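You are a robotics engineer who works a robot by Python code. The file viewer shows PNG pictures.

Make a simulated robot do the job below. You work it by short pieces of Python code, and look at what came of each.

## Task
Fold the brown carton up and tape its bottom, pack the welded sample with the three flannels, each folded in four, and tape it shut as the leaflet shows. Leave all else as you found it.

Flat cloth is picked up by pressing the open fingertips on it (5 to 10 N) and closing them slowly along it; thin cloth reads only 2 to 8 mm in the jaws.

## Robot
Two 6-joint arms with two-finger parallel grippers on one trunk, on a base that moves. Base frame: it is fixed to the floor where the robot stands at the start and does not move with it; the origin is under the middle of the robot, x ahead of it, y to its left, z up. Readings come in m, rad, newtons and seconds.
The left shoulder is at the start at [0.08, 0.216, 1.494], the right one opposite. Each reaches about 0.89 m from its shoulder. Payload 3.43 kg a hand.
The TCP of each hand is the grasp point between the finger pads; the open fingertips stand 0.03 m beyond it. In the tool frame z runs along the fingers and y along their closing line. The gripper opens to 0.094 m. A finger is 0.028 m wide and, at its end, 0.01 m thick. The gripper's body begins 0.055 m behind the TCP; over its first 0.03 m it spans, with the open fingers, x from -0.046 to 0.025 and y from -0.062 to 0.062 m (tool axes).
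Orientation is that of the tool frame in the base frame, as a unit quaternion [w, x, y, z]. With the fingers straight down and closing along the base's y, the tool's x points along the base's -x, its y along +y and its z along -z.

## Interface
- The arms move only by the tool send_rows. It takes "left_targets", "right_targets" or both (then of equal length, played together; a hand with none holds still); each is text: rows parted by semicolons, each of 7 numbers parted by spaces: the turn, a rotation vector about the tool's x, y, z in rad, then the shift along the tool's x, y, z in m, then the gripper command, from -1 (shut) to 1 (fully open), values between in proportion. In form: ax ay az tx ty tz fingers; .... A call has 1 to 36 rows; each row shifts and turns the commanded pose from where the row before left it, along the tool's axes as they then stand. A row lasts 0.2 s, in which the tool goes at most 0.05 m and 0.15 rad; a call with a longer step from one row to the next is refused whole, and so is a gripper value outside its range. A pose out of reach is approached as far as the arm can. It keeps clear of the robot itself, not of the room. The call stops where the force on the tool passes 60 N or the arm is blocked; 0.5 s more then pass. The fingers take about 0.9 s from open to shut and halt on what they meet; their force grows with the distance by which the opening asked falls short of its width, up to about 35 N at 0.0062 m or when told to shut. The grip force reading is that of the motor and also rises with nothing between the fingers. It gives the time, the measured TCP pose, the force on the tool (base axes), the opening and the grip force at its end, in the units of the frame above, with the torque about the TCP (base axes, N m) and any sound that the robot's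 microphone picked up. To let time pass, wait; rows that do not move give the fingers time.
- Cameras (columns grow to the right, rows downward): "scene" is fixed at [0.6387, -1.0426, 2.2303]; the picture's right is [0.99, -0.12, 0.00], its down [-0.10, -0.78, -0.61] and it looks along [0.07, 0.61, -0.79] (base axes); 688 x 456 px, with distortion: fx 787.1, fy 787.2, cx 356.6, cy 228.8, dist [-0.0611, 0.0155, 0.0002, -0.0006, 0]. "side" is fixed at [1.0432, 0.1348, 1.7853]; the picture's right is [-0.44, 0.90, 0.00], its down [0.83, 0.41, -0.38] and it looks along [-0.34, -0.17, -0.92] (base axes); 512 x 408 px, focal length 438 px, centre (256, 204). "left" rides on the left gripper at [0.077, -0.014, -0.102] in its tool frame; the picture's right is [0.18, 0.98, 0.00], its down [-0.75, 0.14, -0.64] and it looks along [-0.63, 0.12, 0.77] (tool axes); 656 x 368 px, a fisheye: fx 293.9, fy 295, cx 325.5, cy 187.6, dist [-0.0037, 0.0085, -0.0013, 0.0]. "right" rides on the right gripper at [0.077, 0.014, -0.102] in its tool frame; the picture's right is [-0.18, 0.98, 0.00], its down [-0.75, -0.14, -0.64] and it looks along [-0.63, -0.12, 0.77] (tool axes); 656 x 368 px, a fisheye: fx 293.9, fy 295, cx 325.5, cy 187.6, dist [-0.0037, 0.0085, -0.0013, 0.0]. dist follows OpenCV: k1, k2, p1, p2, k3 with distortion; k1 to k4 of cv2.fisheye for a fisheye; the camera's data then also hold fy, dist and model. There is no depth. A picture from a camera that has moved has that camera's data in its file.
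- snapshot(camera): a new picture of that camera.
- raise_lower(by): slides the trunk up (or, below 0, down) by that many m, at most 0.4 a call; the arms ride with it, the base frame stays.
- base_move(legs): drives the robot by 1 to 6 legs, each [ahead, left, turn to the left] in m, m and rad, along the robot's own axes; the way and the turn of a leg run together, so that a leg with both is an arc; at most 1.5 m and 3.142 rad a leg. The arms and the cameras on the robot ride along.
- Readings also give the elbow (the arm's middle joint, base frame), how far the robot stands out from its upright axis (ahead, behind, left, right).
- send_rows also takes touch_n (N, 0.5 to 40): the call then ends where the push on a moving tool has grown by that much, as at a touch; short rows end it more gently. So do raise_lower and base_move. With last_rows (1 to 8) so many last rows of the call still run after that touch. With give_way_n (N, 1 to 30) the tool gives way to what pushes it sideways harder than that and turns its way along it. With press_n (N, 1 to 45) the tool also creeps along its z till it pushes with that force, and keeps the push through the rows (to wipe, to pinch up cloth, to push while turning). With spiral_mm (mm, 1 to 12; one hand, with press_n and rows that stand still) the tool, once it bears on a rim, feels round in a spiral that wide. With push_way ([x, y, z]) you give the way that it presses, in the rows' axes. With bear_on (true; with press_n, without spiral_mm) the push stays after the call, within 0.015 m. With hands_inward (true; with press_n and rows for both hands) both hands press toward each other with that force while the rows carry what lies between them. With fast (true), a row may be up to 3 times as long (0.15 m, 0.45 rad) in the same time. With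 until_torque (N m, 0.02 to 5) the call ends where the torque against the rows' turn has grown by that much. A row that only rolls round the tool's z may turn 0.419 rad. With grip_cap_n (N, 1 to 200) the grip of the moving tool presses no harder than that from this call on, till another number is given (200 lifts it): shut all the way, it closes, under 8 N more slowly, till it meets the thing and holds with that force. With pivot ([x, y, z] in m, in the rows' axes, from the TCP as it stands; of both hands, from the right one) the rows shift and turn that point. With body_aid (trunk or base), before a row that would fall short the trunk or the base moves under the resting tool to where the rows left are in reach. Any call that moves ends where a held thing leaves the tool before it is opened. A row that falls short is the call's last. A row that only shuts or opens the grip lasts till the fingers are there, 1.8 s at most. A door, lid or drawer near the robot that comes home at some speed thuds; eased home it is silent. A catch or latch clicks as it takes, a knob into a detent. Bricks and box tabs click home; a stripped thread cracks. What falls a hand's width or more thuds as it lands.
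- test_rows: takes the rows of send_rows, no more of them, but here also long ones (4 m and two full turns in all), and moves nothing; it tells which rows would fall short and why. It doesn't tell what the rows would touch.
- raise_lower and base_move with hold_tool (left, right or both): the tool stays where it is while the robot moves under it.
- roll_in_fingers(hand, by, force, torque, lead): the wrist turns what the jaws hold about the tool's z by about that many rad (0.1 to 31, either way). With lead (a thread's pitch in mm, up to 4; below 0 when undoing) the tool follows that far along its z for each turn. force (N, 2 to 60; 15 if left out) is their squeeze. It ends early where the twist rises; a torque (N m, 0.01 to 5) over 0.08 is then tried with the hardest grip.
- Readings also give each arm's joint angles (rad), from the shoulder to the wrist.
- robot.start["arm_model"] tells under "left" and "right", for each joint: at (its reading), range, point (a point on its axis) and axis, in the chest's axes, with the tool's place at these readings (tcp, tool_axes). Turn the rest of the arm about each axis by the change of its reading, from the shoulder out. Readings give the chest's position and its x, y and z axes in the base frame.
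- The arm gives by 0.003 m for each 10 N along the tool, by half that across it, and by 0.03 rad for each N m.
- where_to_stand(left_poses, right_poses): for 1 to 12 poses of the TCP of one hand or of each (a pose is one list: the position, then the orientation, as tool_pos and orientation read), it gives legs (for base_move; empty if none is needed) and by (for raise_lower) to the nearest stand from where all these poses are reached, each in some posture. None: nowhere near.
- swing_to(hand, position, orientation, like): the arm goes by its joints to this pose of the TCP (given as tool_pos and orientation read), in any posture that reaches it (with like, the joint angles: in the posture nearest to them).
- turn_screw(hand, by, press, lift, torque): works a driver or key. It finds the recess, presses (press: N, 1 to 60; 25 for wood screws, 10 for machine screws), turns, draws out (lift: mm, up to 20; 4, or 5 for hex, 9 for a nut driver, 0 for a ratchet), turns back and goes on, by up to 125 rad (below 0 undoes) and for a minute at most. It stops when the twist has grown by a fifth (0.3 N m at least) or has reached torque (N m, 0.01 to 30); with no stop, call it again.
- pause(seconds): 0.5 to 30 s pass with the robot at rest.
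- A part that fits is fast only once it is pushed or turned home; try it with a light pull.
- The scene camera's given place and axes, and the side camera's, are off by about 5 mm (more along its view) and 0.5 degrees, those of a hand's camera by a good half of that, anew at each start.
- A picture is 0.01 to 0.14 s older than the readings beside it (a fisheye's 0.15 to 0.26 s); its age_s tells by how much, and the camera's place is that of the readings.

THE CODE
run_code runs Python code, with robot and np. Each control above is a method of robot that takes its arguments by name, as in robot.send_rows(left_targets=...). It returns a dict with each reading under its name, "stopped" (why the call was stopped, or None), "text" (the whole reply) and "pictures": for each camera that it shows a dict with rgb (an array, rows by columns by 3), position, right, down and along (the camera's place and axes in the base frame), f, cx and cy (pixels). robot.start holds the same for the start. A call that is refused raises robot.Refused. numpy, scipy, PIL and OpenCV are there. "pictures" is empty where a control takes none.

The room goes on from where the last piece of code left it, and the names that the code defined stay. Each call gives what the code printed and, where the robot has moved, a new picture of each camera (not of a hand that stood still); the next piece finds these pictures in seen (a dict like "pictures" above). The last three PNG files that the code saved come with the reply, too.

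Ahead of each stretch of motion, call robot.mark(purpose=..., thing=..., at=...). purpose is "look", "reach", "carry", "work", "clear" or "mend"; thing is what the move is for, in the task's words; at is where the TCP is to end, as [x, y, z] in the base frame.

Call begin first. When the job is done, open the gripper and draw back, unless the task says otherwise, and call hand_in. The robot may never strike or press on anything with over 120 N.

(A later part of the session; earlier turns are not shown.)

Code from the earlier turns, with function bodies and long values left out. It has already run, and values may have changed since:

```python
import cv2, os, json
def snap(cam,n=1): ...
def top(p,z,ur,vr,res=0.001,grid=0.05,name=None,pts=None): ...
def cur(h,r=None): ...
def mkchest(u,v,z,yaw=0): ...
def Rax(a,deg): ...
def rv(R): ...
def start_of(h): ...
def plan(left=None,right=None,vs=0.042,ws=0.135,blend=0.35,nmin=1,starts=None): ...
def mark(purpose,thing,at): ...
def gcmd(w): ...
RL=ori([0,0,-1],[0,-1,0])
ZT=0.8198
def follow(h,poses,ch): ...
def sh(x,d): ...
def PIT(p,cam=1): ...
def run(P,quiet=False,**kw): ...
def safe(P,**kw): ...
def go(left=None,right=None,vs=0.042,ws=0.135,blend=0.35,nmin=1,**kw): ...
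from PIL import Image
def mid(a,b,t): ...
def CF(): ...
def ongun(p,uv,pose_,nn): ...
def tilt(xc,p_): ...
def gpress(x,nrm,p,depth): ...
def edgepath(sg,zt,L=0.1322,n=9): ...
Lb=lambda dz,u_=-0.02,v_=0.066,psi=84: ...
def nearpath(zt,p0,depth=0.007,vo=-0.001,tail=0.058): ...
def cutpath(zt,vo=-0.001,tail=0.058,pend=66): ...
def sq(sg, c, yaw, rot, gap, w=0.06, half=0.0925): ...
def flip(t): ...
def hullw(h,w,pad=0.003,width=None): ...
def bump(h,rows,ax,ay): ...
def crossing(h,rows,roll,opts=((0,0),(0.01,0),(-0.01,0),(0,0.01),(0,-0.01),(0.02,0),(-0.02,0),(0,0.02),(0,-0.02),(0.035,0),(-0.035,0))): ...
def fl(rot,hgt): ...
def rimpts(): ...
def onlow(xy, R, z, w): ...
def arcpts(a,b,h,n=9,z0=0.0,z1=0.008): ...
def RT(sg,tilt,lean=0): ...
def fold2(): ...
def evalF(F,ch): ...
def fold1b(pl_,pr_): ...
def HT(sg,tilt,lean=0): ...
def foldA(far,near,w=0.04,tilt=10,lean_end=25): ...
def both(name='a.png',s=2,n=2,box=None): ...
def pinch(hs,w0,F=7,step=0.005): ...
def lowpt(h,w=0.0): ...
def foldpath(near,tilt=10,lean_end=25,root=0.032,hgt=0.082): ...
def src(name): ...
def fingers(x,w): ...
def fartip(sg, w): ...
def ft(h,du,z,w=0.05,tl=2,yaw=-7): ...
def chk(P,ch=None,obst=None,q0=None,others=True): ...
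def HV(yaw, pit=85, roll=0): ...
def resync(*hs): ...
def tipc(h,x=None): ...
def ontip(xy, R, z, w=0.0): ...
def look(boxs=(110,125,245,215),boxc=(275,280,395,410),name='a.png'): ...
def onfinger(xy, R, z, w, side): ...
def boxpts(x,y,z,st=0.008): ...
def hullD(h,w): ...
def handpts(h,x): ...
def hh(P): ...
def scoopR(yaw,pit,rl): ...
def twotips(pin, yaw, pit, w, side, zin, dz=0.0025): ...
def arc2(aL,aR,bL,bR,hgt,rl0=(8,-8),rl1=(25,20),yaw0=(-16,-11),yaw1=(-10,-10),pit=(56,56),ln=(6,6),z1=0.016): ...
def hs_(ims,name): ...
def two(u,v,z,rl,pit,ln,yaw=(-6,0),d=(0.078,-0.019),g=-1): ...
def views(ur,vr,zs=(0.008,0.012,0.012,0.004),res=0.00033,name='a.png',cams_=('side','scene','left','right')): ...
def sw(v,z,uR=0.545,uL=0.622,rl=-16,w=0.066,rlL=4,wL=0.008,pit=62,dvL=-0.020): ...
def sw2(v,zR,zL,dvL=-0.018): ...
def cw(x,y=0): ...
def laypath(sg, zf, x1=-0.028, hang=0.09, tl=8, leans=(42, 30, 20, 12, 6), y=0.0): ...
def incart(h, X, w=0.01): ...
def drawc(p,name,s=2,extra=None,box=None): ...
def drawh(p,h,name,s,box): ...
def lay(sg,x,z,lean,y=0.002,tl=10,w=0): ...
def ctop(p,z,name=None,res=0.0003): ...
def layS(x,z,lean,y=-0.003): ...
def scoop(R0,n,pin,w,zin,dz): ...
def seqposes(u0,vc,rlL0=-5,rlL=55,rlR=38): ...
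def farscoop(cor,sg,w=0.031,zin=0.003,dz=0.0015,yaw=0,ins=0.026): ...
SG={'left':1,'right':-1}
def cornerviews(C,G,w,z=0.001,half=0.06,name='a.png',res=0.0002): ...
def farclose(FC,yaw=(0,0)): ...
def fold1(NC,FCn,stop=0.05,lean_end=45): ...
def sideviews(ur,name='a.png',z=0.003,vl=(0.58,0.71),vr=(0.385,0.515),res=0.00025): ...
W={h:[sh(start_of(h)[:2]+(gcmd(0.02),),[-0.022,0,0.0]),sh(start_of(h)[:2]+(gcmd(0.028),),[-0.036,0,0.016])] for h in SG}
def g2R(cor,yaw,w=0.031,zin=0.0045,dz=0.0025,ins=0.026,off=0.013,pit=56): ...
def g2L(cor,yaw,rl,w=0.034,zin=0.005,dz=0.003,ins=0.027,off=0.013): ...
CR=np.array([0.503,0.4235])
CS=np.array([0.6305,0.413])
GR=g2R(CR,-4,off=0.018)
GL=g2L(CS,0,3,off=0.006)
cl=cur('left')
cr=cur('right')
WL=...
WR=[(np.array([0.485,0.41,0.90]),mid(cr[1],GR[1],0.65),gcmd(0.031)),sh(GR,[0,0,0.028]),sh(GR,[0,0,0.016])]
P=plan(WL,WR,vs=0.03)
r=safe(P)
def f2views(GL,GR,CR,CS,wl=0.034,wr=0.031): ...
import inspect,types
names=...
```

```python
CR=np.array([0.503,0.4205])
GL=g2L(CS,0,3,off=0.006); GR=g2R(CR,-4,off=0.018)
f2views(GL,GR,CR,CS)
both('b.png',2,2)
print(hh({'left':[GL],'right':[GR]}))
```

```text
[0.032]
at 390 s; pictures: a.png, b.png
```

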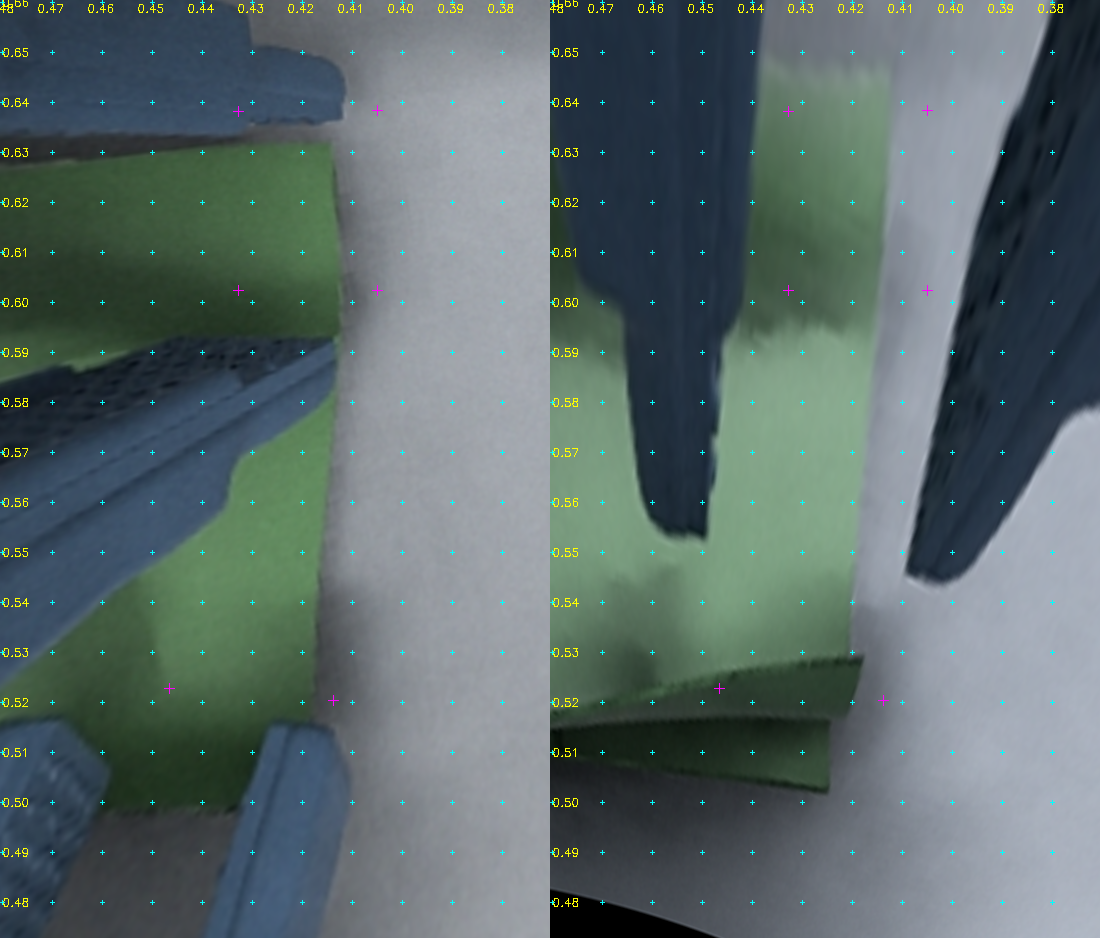

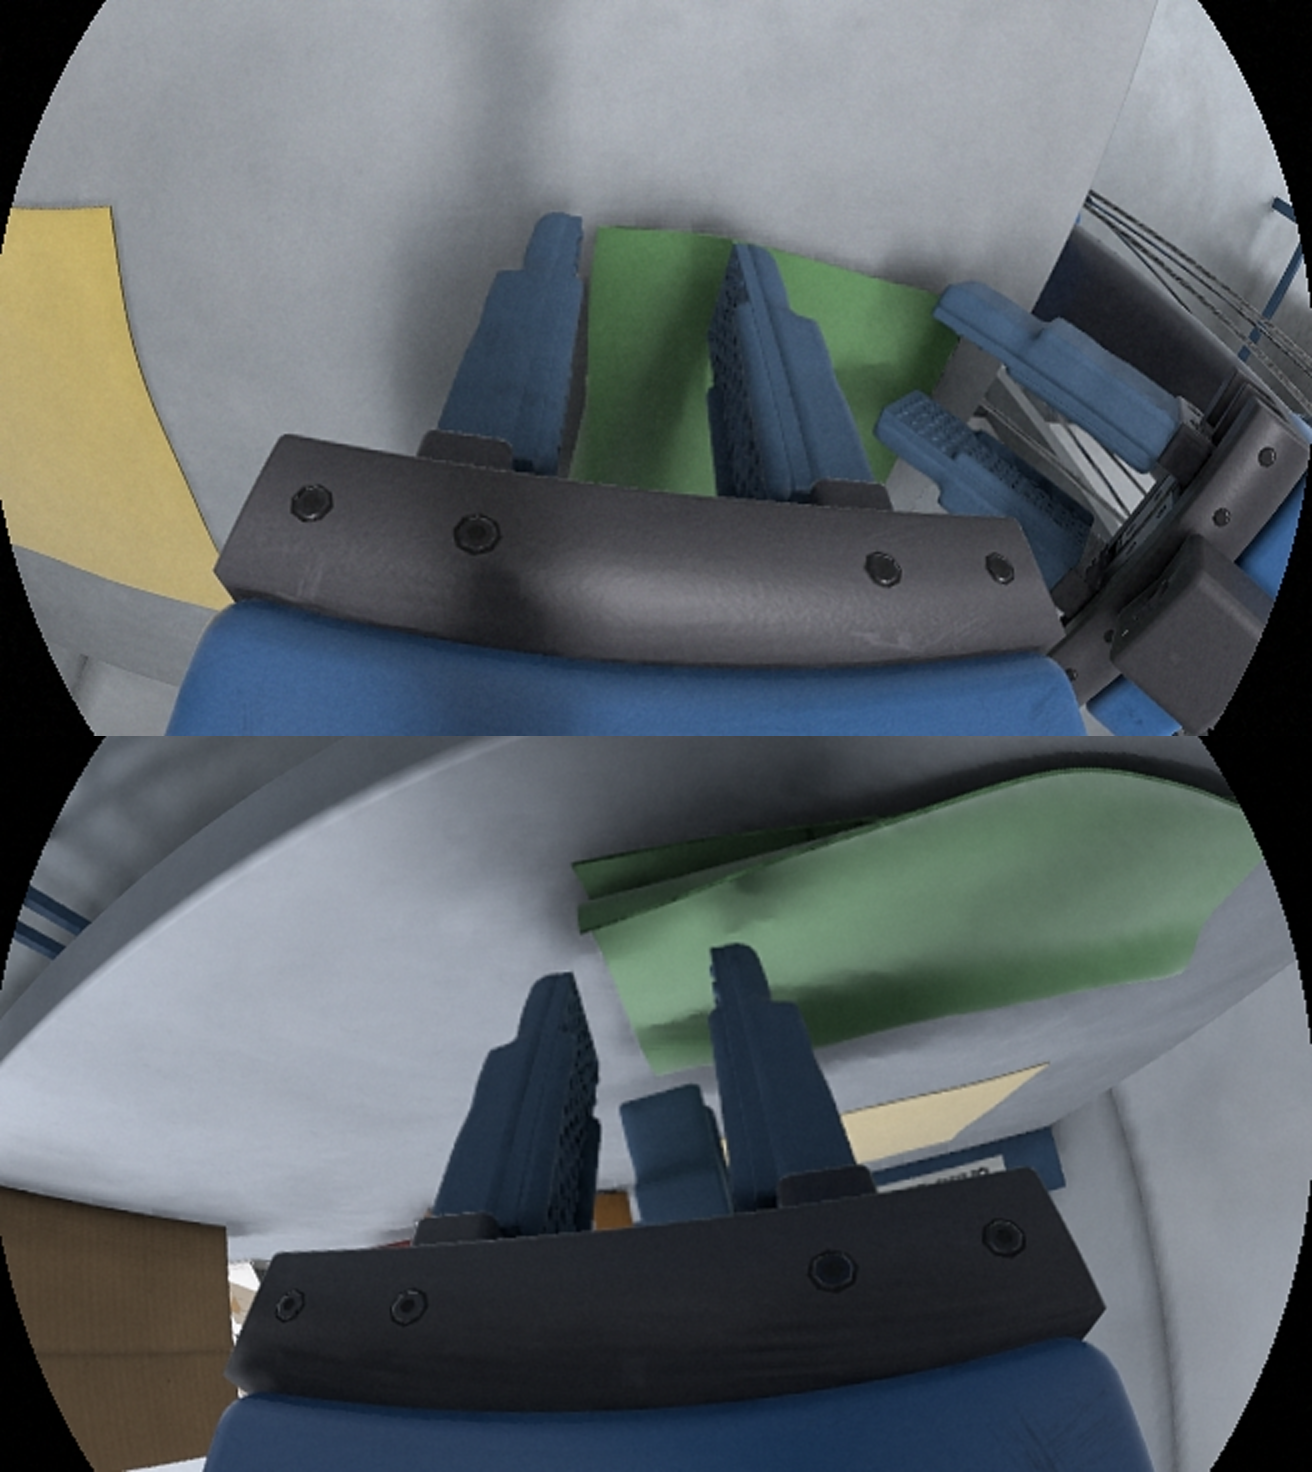

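```python
def close2(CS,CR,yl=0,yr=-4,offl=0.006,offr=0.018):
    wl=[0.034]*2+[0.028,0.022,0.017,0.013]; wr=[0.031]*2+[0.026,0.021,0.017,0.013]
    A=[g2L(CS,yl,3,w,dz=0.002+0.001*(w-0.013)/0.021,off=offl) for w in wl]
    B=[g2R(CR,yr,w,dz=0.0025*(0.6+0.4*w/0.031),off=offr) for w in wr]
    return {'left':A+[A[-1][:2]+(-1,)]*2,'right':B+[B[-1][:2]+(-1,)]*2}
PC=close2(CS,CR)
print(hh(PC))
mark('reach','green flannel',GR[0])
r=go([GL],[GR],vs=0.012)
print(r['text'][-300:])
both('b.png',2,2)
```

```text
[0.032 0.032 0.03  0.028 0.026 0.026 0.026 0.026]
t=390.6 stopped=None
 l p=[0.6224 0.4208 0.855 ] F=[-0.6  0.1  0. ] T=[ 0.18 -0.03  0.16] gap=0.0347 fg=0.1 q=[-0.63  0.7   0.84  0.09 -1.57  2.18] dev=[-0.4  0.2  1. ] 0.003
 r p=[0.5167 0.4283 0.8562] F=[-2.3  0.1  1.4] T=[0.08 0.08 0.07] gap=0.0307 fg=0.0 q=[-0.36 -0.3   2.06 -0.21 -1.2   0.5 ] dev=[ 0.2 -0.1  0.5] 0.005
 left joints allow a turn about the tool's z of: [5.061, -0.698] | right joints allow a turn about the tool's z of: [2.443, -3.491] | stops so far: 2, the hardest at 78 N
, -3.491]
trunk travel left (down, up): [-0.692, 0.148]
robot x, y, heading: [-0.1072, 0.549, 0.375]
stands out: [0.6, 0.39, 0.38, 0.36]
chest position: [-0.1057, 0.5443, 1.3604]
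chest axes: [[0.9306, 0.366, -0.0002], [-0.366, 0.9306, 0.0], [0.0002, 0.0001, 1.0]]
stops so far: 2, the hardest at 78 N
at 391 s; pictures: scene, right, left, side, b.png
```

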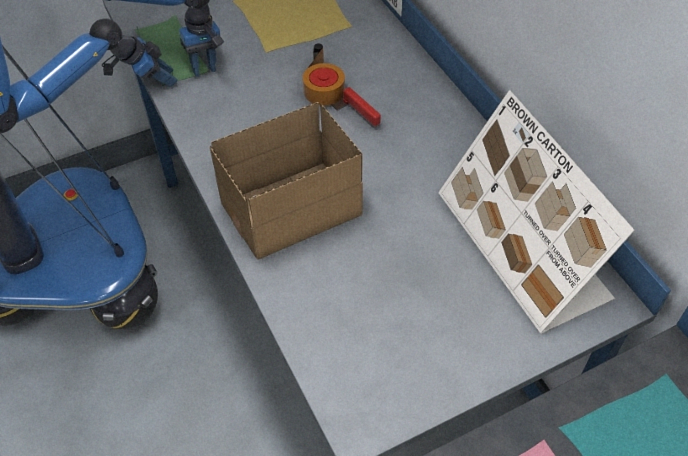

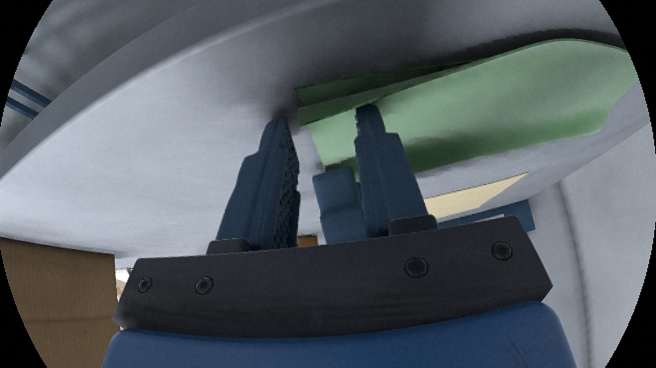

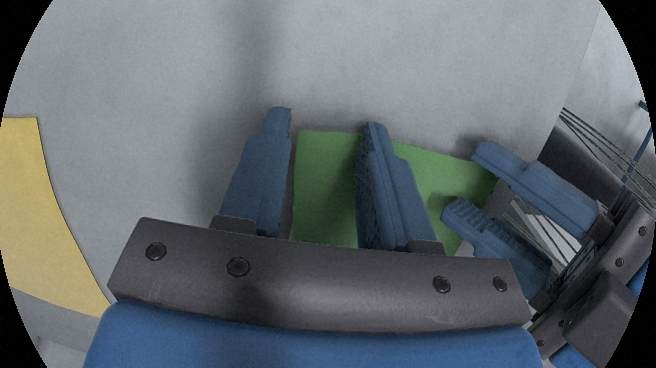

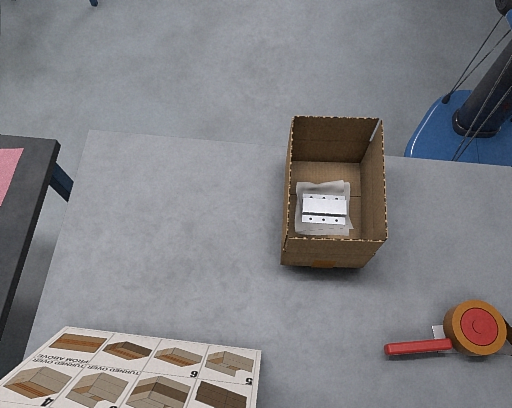

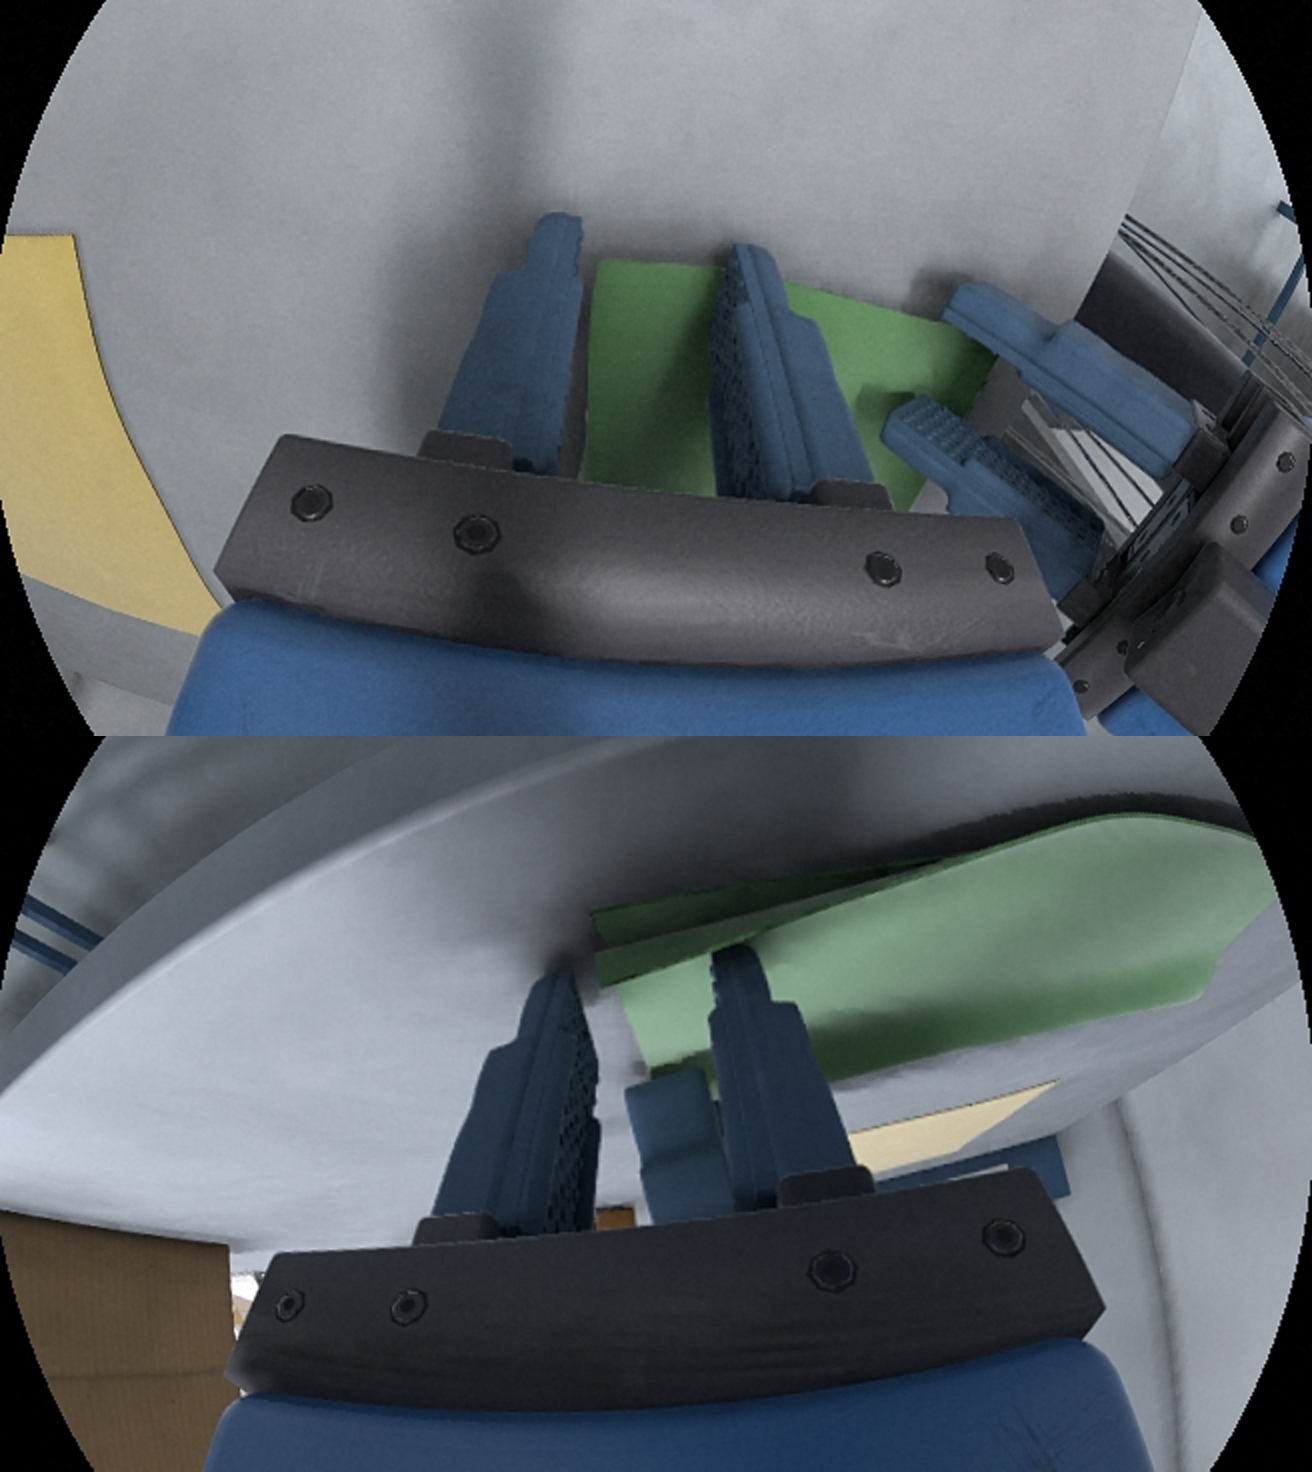

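```python
r=run(PC,press_n=6)
both('b.png',2,2)
```

```text
t=397.3 stopped=None
 l p=[0.612  0.4199 0.852 ] F=[-1.4 -0.   5. ] T=[0.28 0.   0.01] gap=0.0035 fg=4.9 q=[-0.64  0.7   0.82  0.12 -1.59  2.19]
 r p=[0.5189 0.4365 0.8547] F=[0.2 0.8 5. ] T=[ 0.03 -0.09  0.16] gap=0.0019 fg=35.9 q=[-0.36 -0.3   2.05 -0.17 -1.16  0.5 ]
 left joints allow a turn about the tool's z of: [5.061, -0.698] | right joints allow a turn about the tool's z of: [2.443, -3.491] | stops so far: 2, the hardest at 78 N
at 397 s; pictures: scene, right, left, side, b.png
```

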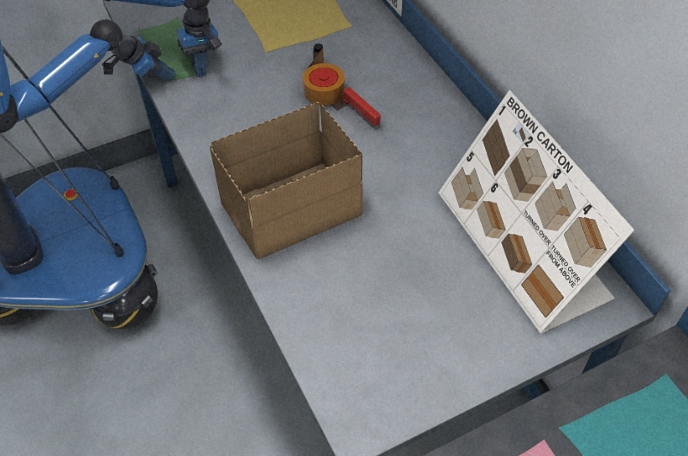

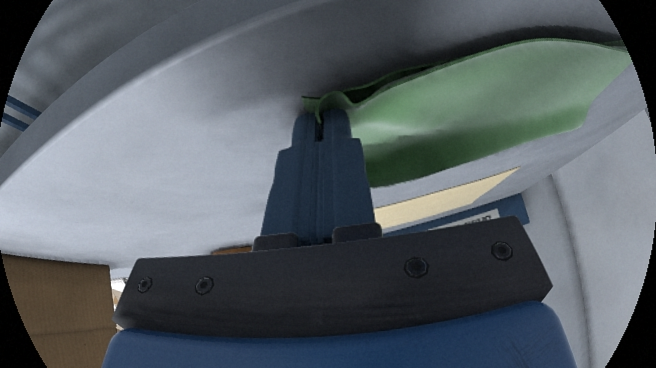

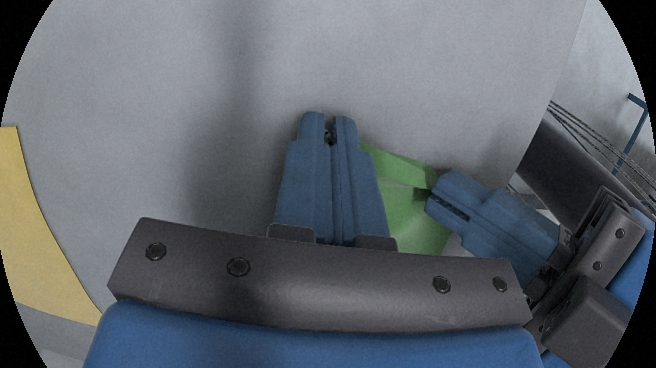

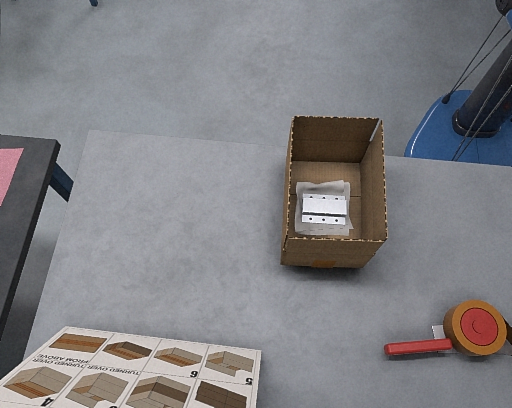

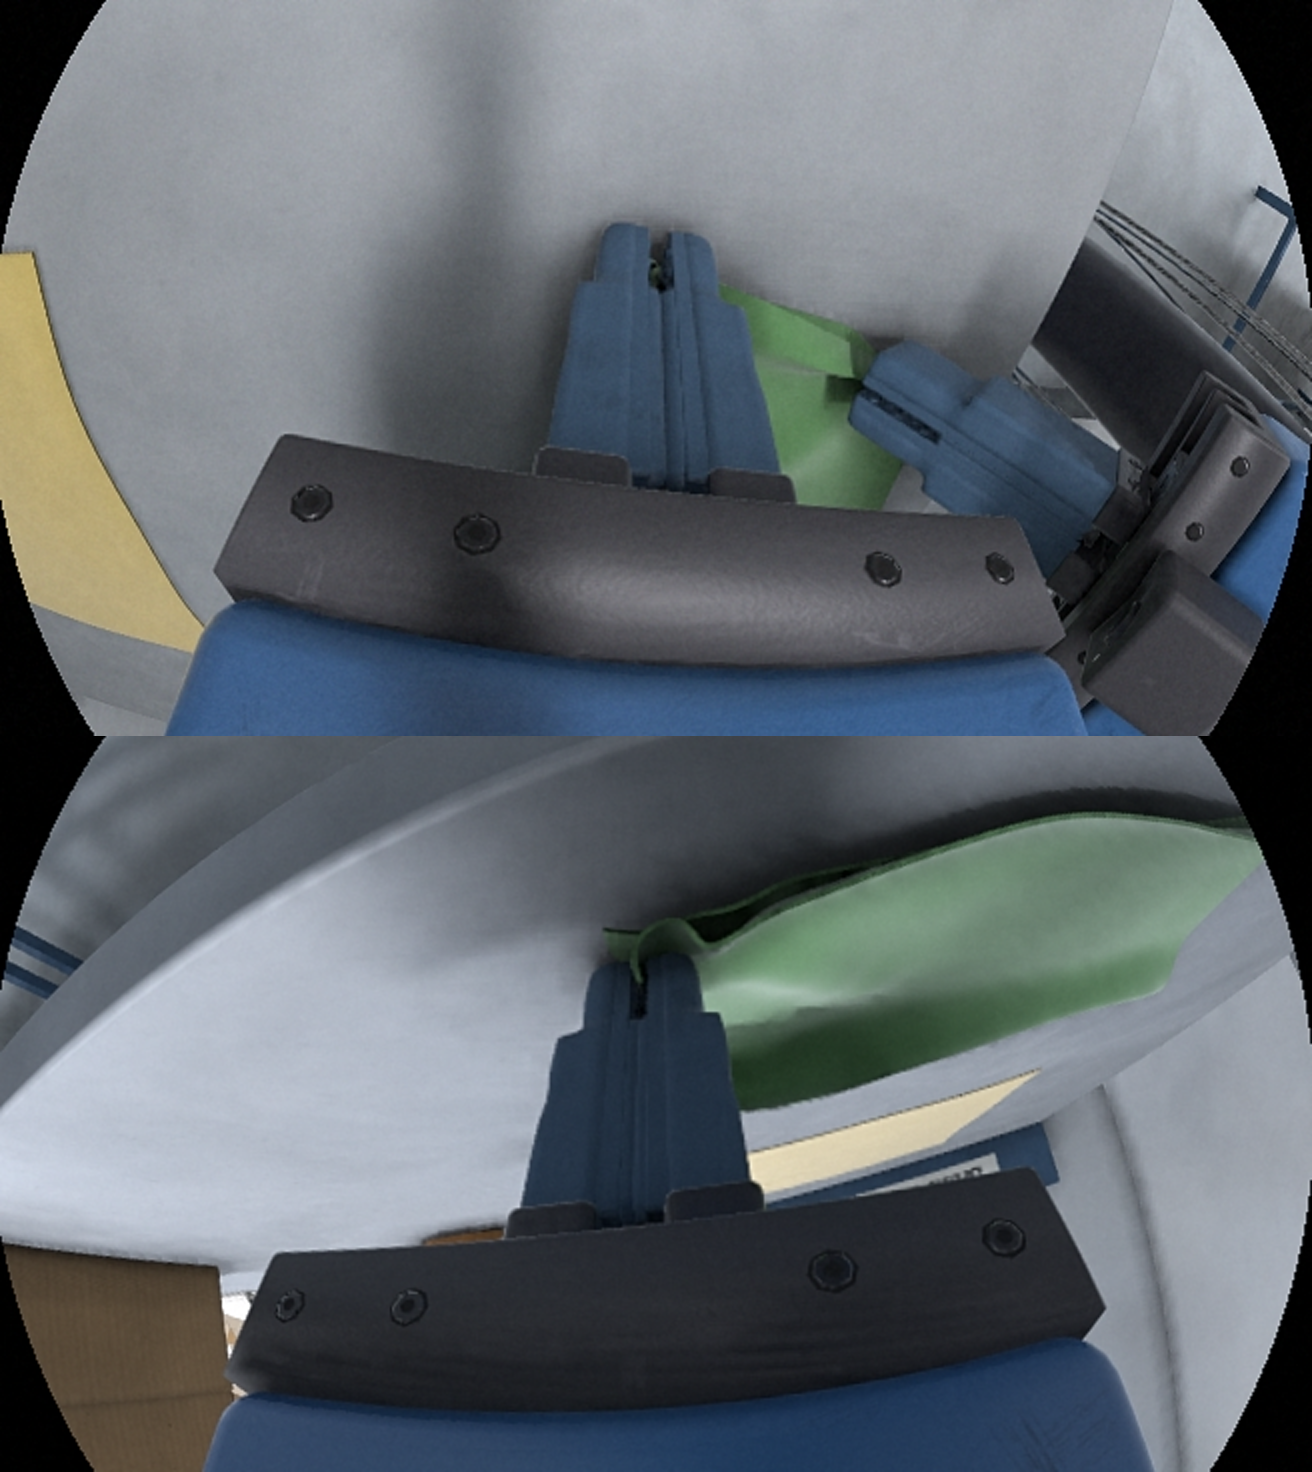

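```python
a=snap('right',6)['rgb']; b=snap('left',6)['rgb']
def enh(x,g=0.6): return (255*(x/255.)**g).astype(np.uint8)
A=cv2.resize(enh(a[60:160,270:430]),None,fx=8,fy=8,interpolation=cv2.INTER_CUBIC)
B=cv2.resize(enh(b[100:230,300:460]),None,fx=8,fy=8,interpolation=cv2.INTER_CUBIC)
Image.fromarray(np.vstack([A,B])).save('a.png')
s=snap('scene',6)['rgb']; Image.fromarray(cv2.resize(enh(s[0:110,110:250],0.7),None,fx=8,fy=8,interpolation=cv2.INTER_CUBIC)).save('b.png')
print(tipc('left'),tipc('right'))
```

```text
[0.6084 0.4184 0.8223] [0.5359 0.4382 0.8301]
at 397 s; pictures: a.png, b.png
```

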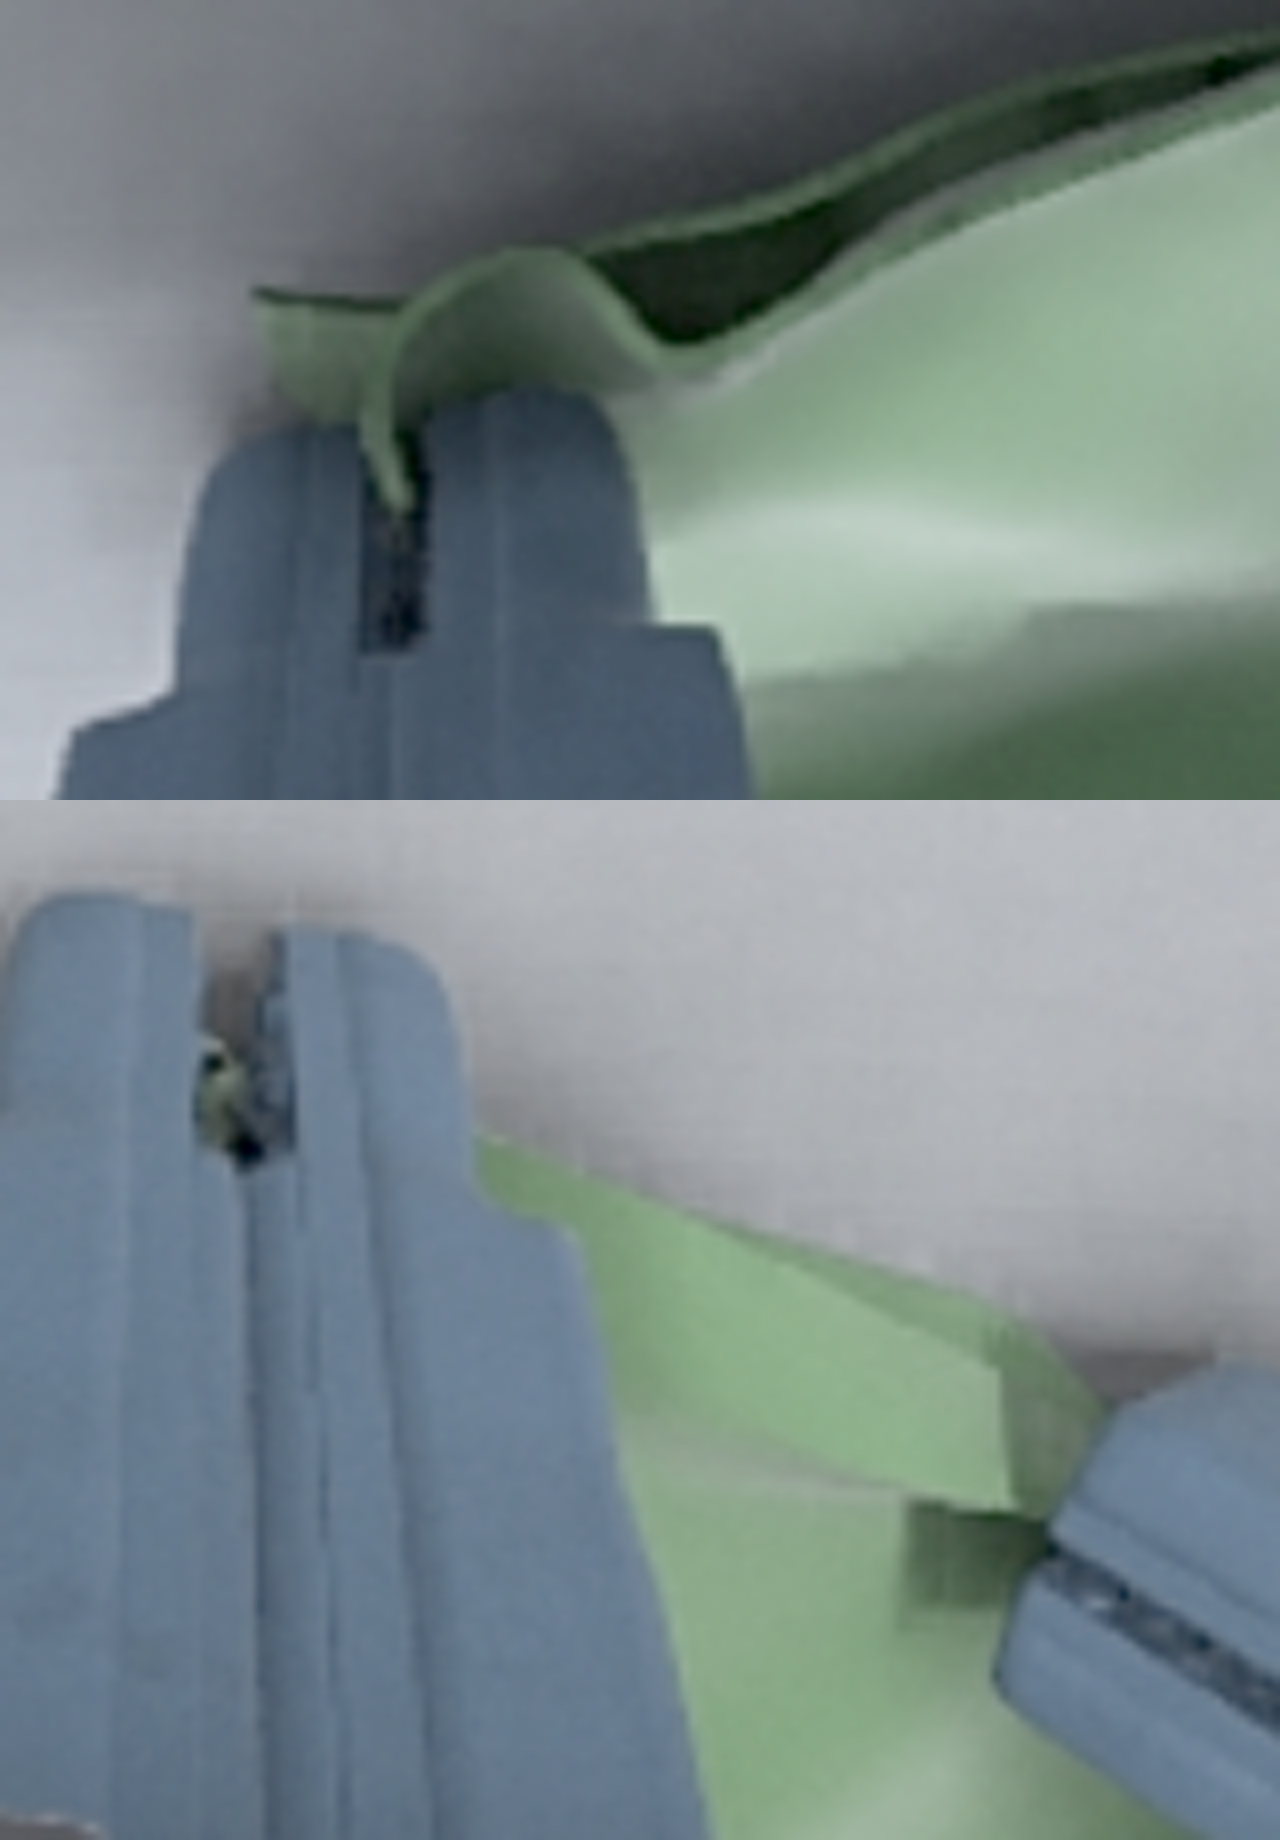

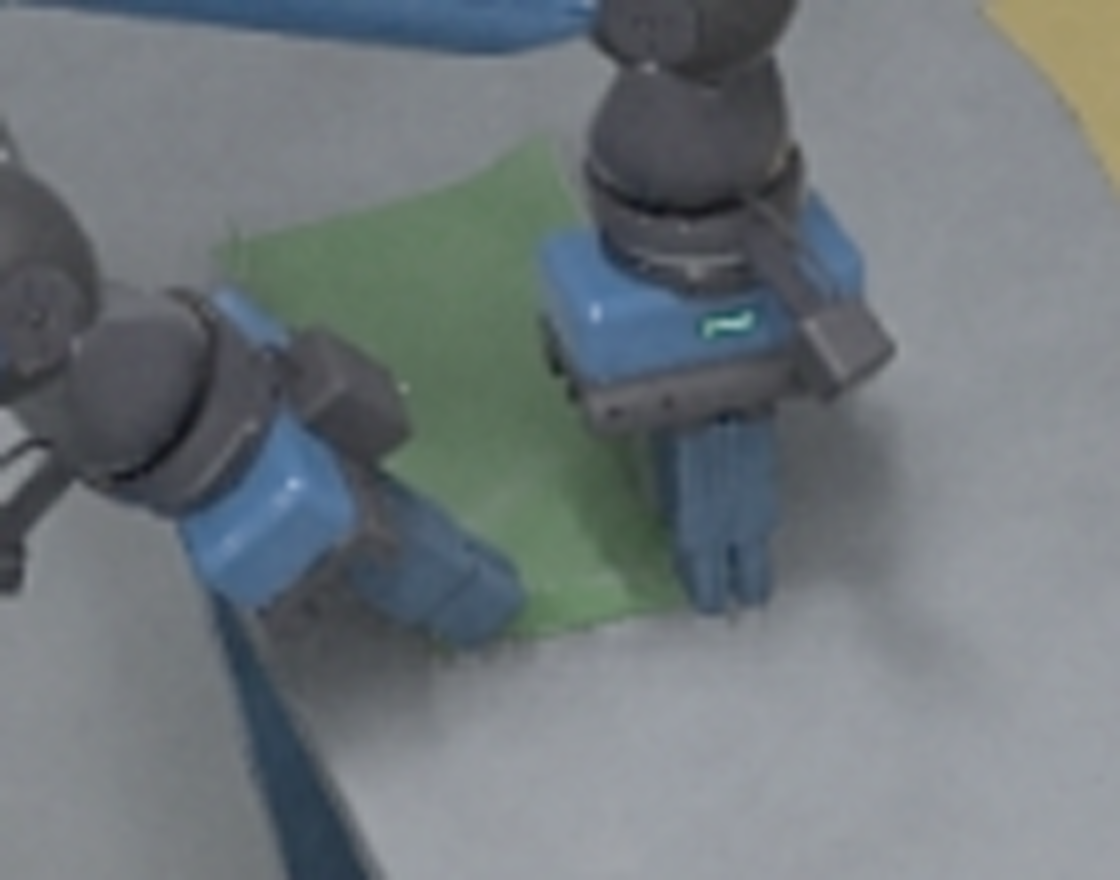

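```python
for h,w in(('left',0.0035),('right',0.002)):
    for f in fingers(cur(h),w): print(h,f[f[:,2].argmin()]-[0,0,ZT])
for x,w in zip(PC['right'],[0.031]*2+[0.026,0.021,0.017,0.013,0.002,0.002]):
    print(w,[ (f[f[:,2].argmin()]-[0,0,ZT]).round(4) for f in fingers(x,w)])
print(PC['right'][-1][0],cur('right')[0], np.degrees(rv(PC['right'][-1][1].T@cur('right')[1])))
```

```text
left [0.6056 0.4323 0.0021]
left [0.6161 0.4324 0.0013]
right [0.5245 0.4418 0.0027]
right [0.5237 0.4329 0.0021]
0.031 [array([0.5229, 0.4467, 0.0045]), array([0.5206, 0.4139, 0.0021])]
0.031 [array([0.5229, 0.4467, 0.0045]), array([0.5206, 0.4139, 0.0021])]
0.026 [array([0.5229, 0.4468, 0.0045]), array([0.5209, 0.4189, 0.0023])]
0.021 [array([0.5229, 0.4469, 0.0045]), array([0.5207, 0.419 , 0.0025])]
0.017 [array([0.5229, 0.4469, 0.0045]), array([0.5209, 0.4231, 0.0026])]
0.013 [array([0.5229, 0.4471, 0.0045]), array([0.5212, 0.4272, 0.0027])]
0.002 [array([0.5225, 0.4416, 0.0039]), array([0.5216, 0.4327, 0.0033])]
0.002 [array([0.5225, 0.4416, 0.0039]), array([0.5216, 0.4327, 0.0033])]
[0.517  0.4363 0.8559] [0.5189 0.4365 0.8547] [-0.2029 -0.2122 -0.3832]
at 397 s; pictures: none, as the robot has not moved
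```

```python
def g2Rx(cor,yaw,w,zin,dif,off=0.018):
    dz=dif
    for _ in range(6):
        x=g2R(cor,yaw,w,zin=zin,dz=dz,off=off); a,b=[f[:,2].min() for f in fingers(x,w)]; dz+=dif-(a-b)
    return x
CR2=CR+[0.002,0]
resync('right')
W=[g2Rx(CR2,-4,w,z,d) for w,z,d in((0.013,0.0040,0.0),(0.020,0.0040,-0.001),(0.028,0.0040,-0.001),(0.034,0.0042,0.0),(0.034,0.0046,0.0034),(0.034,0.0046,0.0034))]
for x in W: print(x[0],np.degrees(rv(cur('right')[1].T@x[1])))
mark('mend','green flannel',W[-1][0])
r=run({'right':W})
a=snap('right',6)['rgb']; b=snap('left',6)['rgb']
def zoom2():
    a=snap('right',6)['rgb']; b=snap('left',6)['rgb']
    A=cv2.resize(enh(a[60:170,250:430]),None,fx=7,fy=7,interpolation=cv2.INTER_CUBIC)
    B=cv2.resize(enh(b[100:240,320:500]),None,fx=7,fy=7,interpolation=cv2.INTER_CUBIC)
    Image.fromarray(np.vstack([A,B])).save('a.png')
zoom2()
```

```text
[0.5192 0.4391 0.8565] [ 5.5703  0.2363 -3.2522]
[0.519  0.4367 0.857 ] [ 7.7271  0.2459 -4.7134]
[0.5187 0.4324 0.857 ] [ 7.1517  0.2434 -4.3236]
[0.5184 0.4286 0.8567] [ 5.5703  0.2363 -3.2522]
[0.5183 0.4263 0.8553] [ 1.1524  0.2165 -0.2599]
[0.5183 0.4263 0.8553] [ 1.1524  0.2165 -0.2599]
t=398.8 stopped=None
 r p=[0.5183 0.4257 0.8545] F=[ 0.2 -1.   4. ] T=[0.04 0.26 0.06] gap=0.0338 fg=0.6 q=[-0.34 -0.3   2.06 -0.18 -1.18  0.48] dev=[ 0.  -0.6 -0.8] 0.006
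 right joints allow a turn about the tool's z of: [2.443, -3.491] | stops so far: 2, the hardest at 78 N
at 399 s; pictures: scene, right, side, a.png
```

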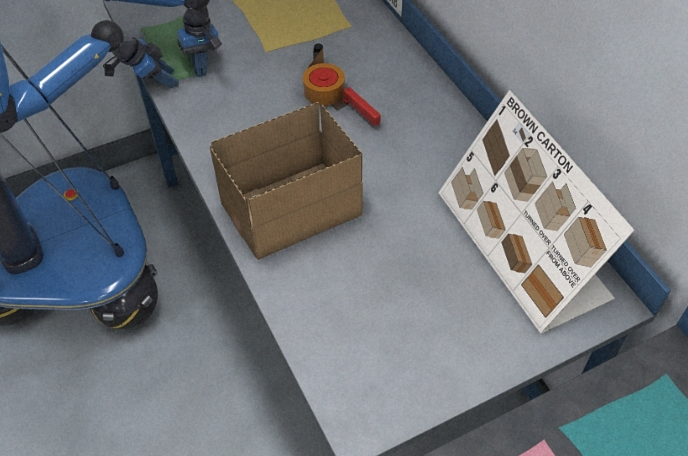

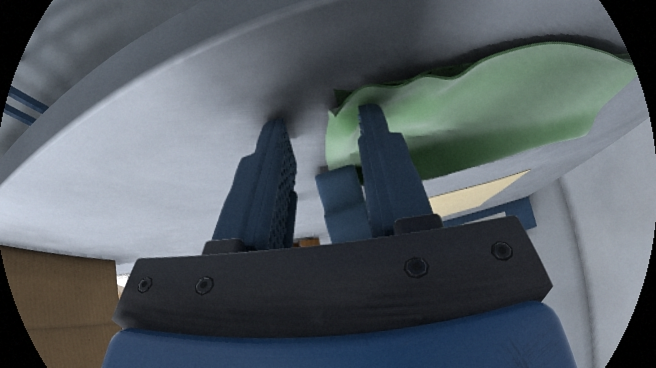

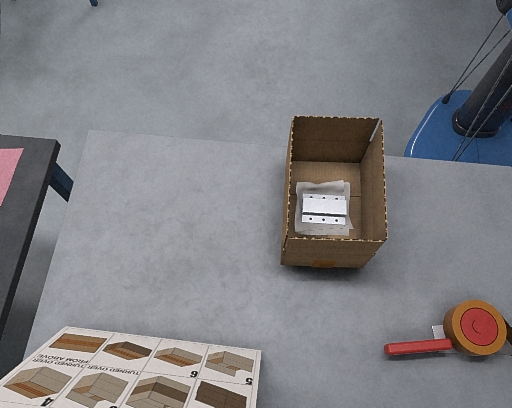

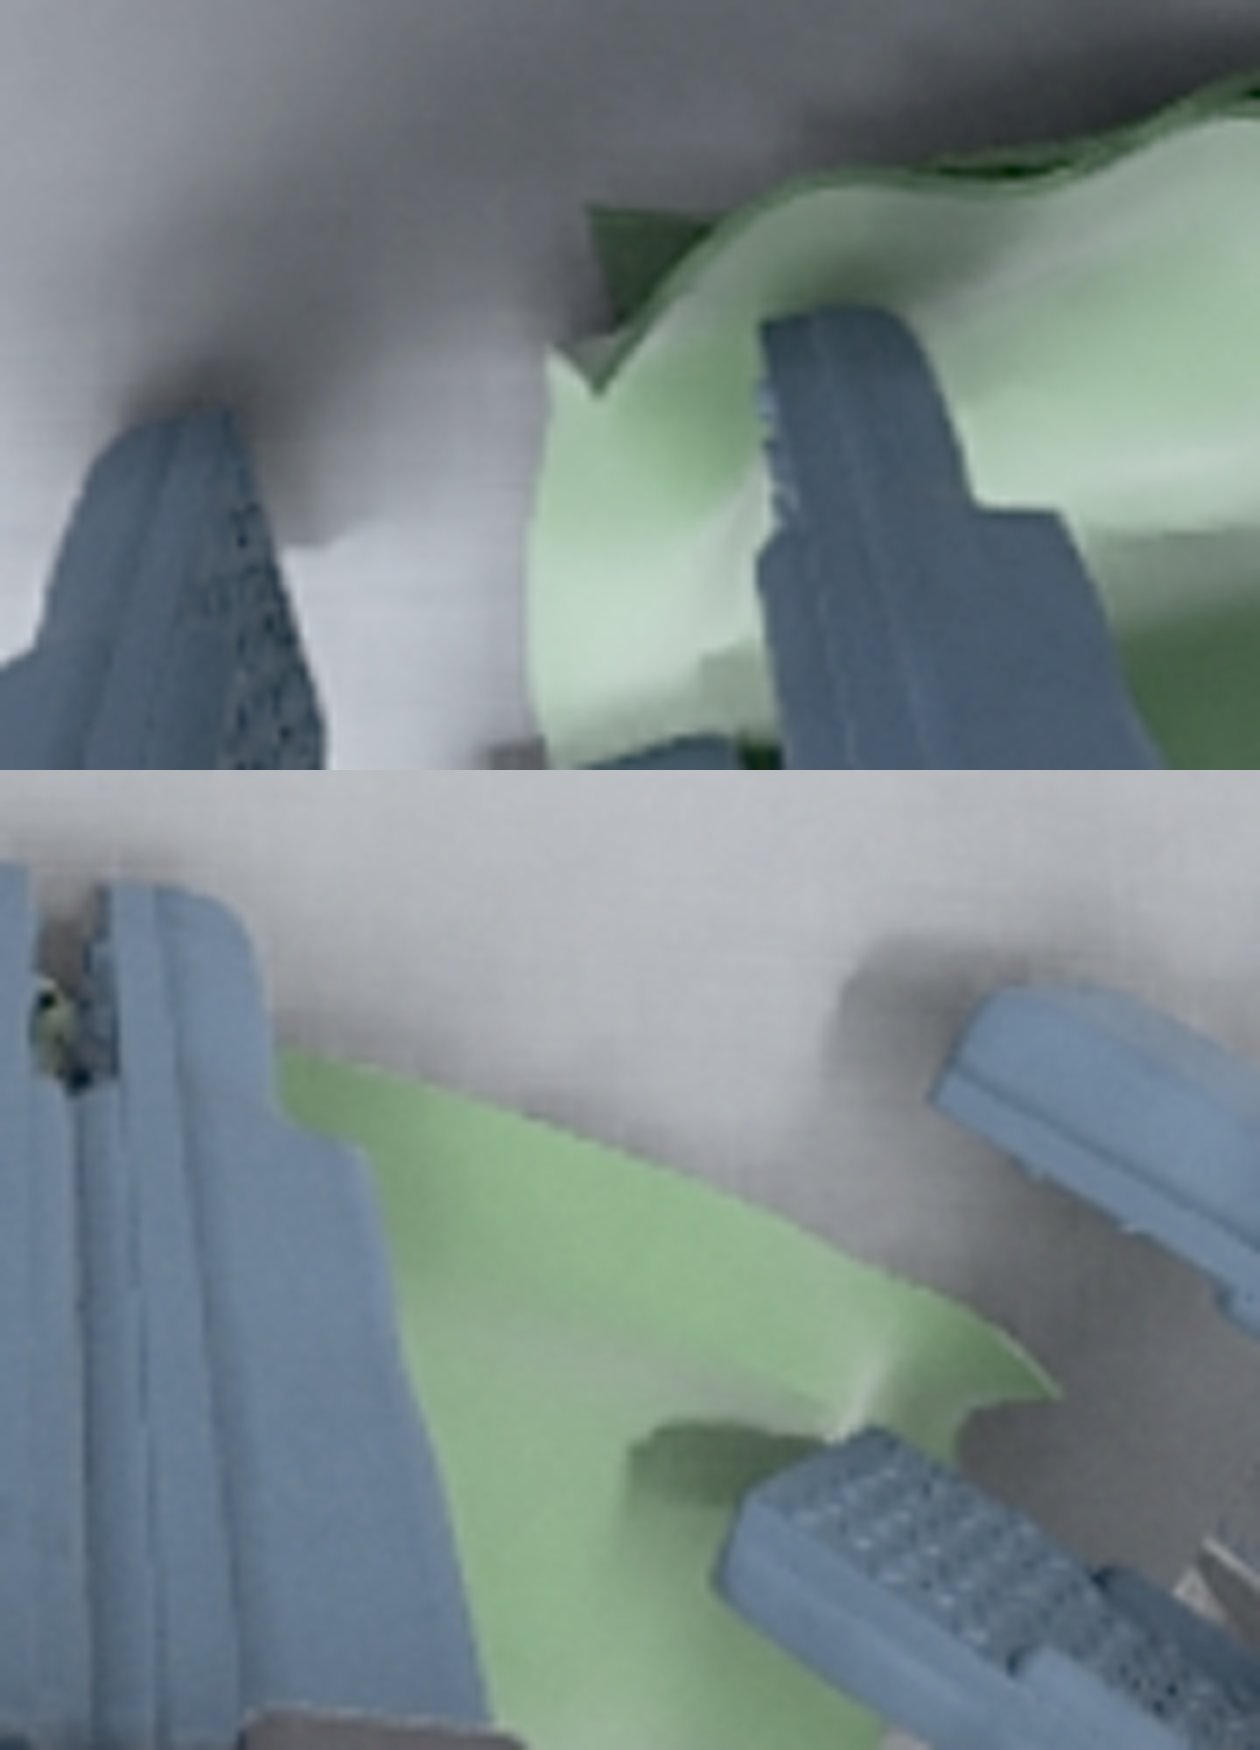

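```python
pts=[f[f[:,2].argmin()] for f in fingers(cur('right'),0.034)]
ur=(0.48,0.62); vr=(0.39,0.50)
hs_([top(snap('left',4),ZT+0.003,ur,vr,0.0002,0.01,pts=pts),top(snap('right',4),ZT+0.002,ur,vr,0.0002,0.01,pts=pts)],'a.png')
print(pts)
```

```text
[array([0.5249, 0.4461, 0.8235]), array([0.5216, 0.4054, 0.8203])]
at 399 s; pictures: a.png
```

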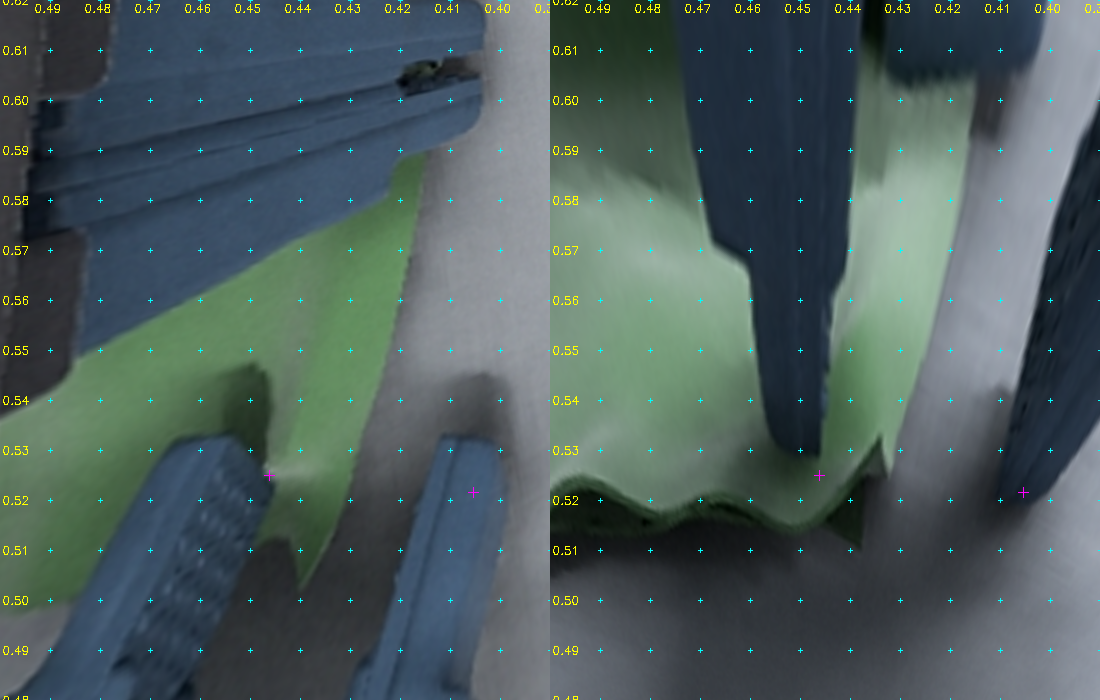

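```python
CR3=np.array([0.510,0.437])
G3=g2Rx(CR3,-9,0.034,0.0046,0.0034,off=0.014)
print(hh({'left':[cur('left')+(-1,)]*2,'right':[G3,g2Rx(CR3,-9,0.013,0.0036,0.0026,off=0.014)]}))
resync('right')
mark('mend','green flannel',G3[0])
r=run({'right':[sh(start_of('right')[:2]+(gcmd(0.034),),(0,0,0.007)),sh(mid(start_of('right')[:2]+(gcmd(0.034),),G3,0.5),(0,0,0.009)),sh(G3,(0,0,0.006))]})
pts=[f[f[:,2].argmin()] for f in fingers(G3,0.034)]
hs_([top(snap('left',4),ZT+0.003,ur,vr,0.0002,0.01,pts=pts),top(snap('right',4),ZT+0.002,ur,vr,0.0002,0.01,pts=pts)],'a.png')
```

```text
[0.021 0.02 ]
Traceback (most recent call last):
  File "code246", line 6, in <module>
    r=run({'right':[sh(start_of('right')[:2]+(gcmd(0.034),),(0,0,0.007)),sh(mid(start_of('right')[:2]+(gcmd(0.034),),G3,0.5),(0,0,0.009)),sh(G3,(0,0,0.006))]})
                                                                            ~~~^^^^^^^^^^^^^^^^^^^^^^^^^^^^^^^^^^^^^^^^^^^^^
  File "code81", line 7, in mid
    def mid(a,b,t): return a@ex(rv(a.T@b)*t)
                                   ^^^
AttributeError: 'tuple' object has no attribute 'T'
at 399 s; pictures: none, as the robot has not moved
```

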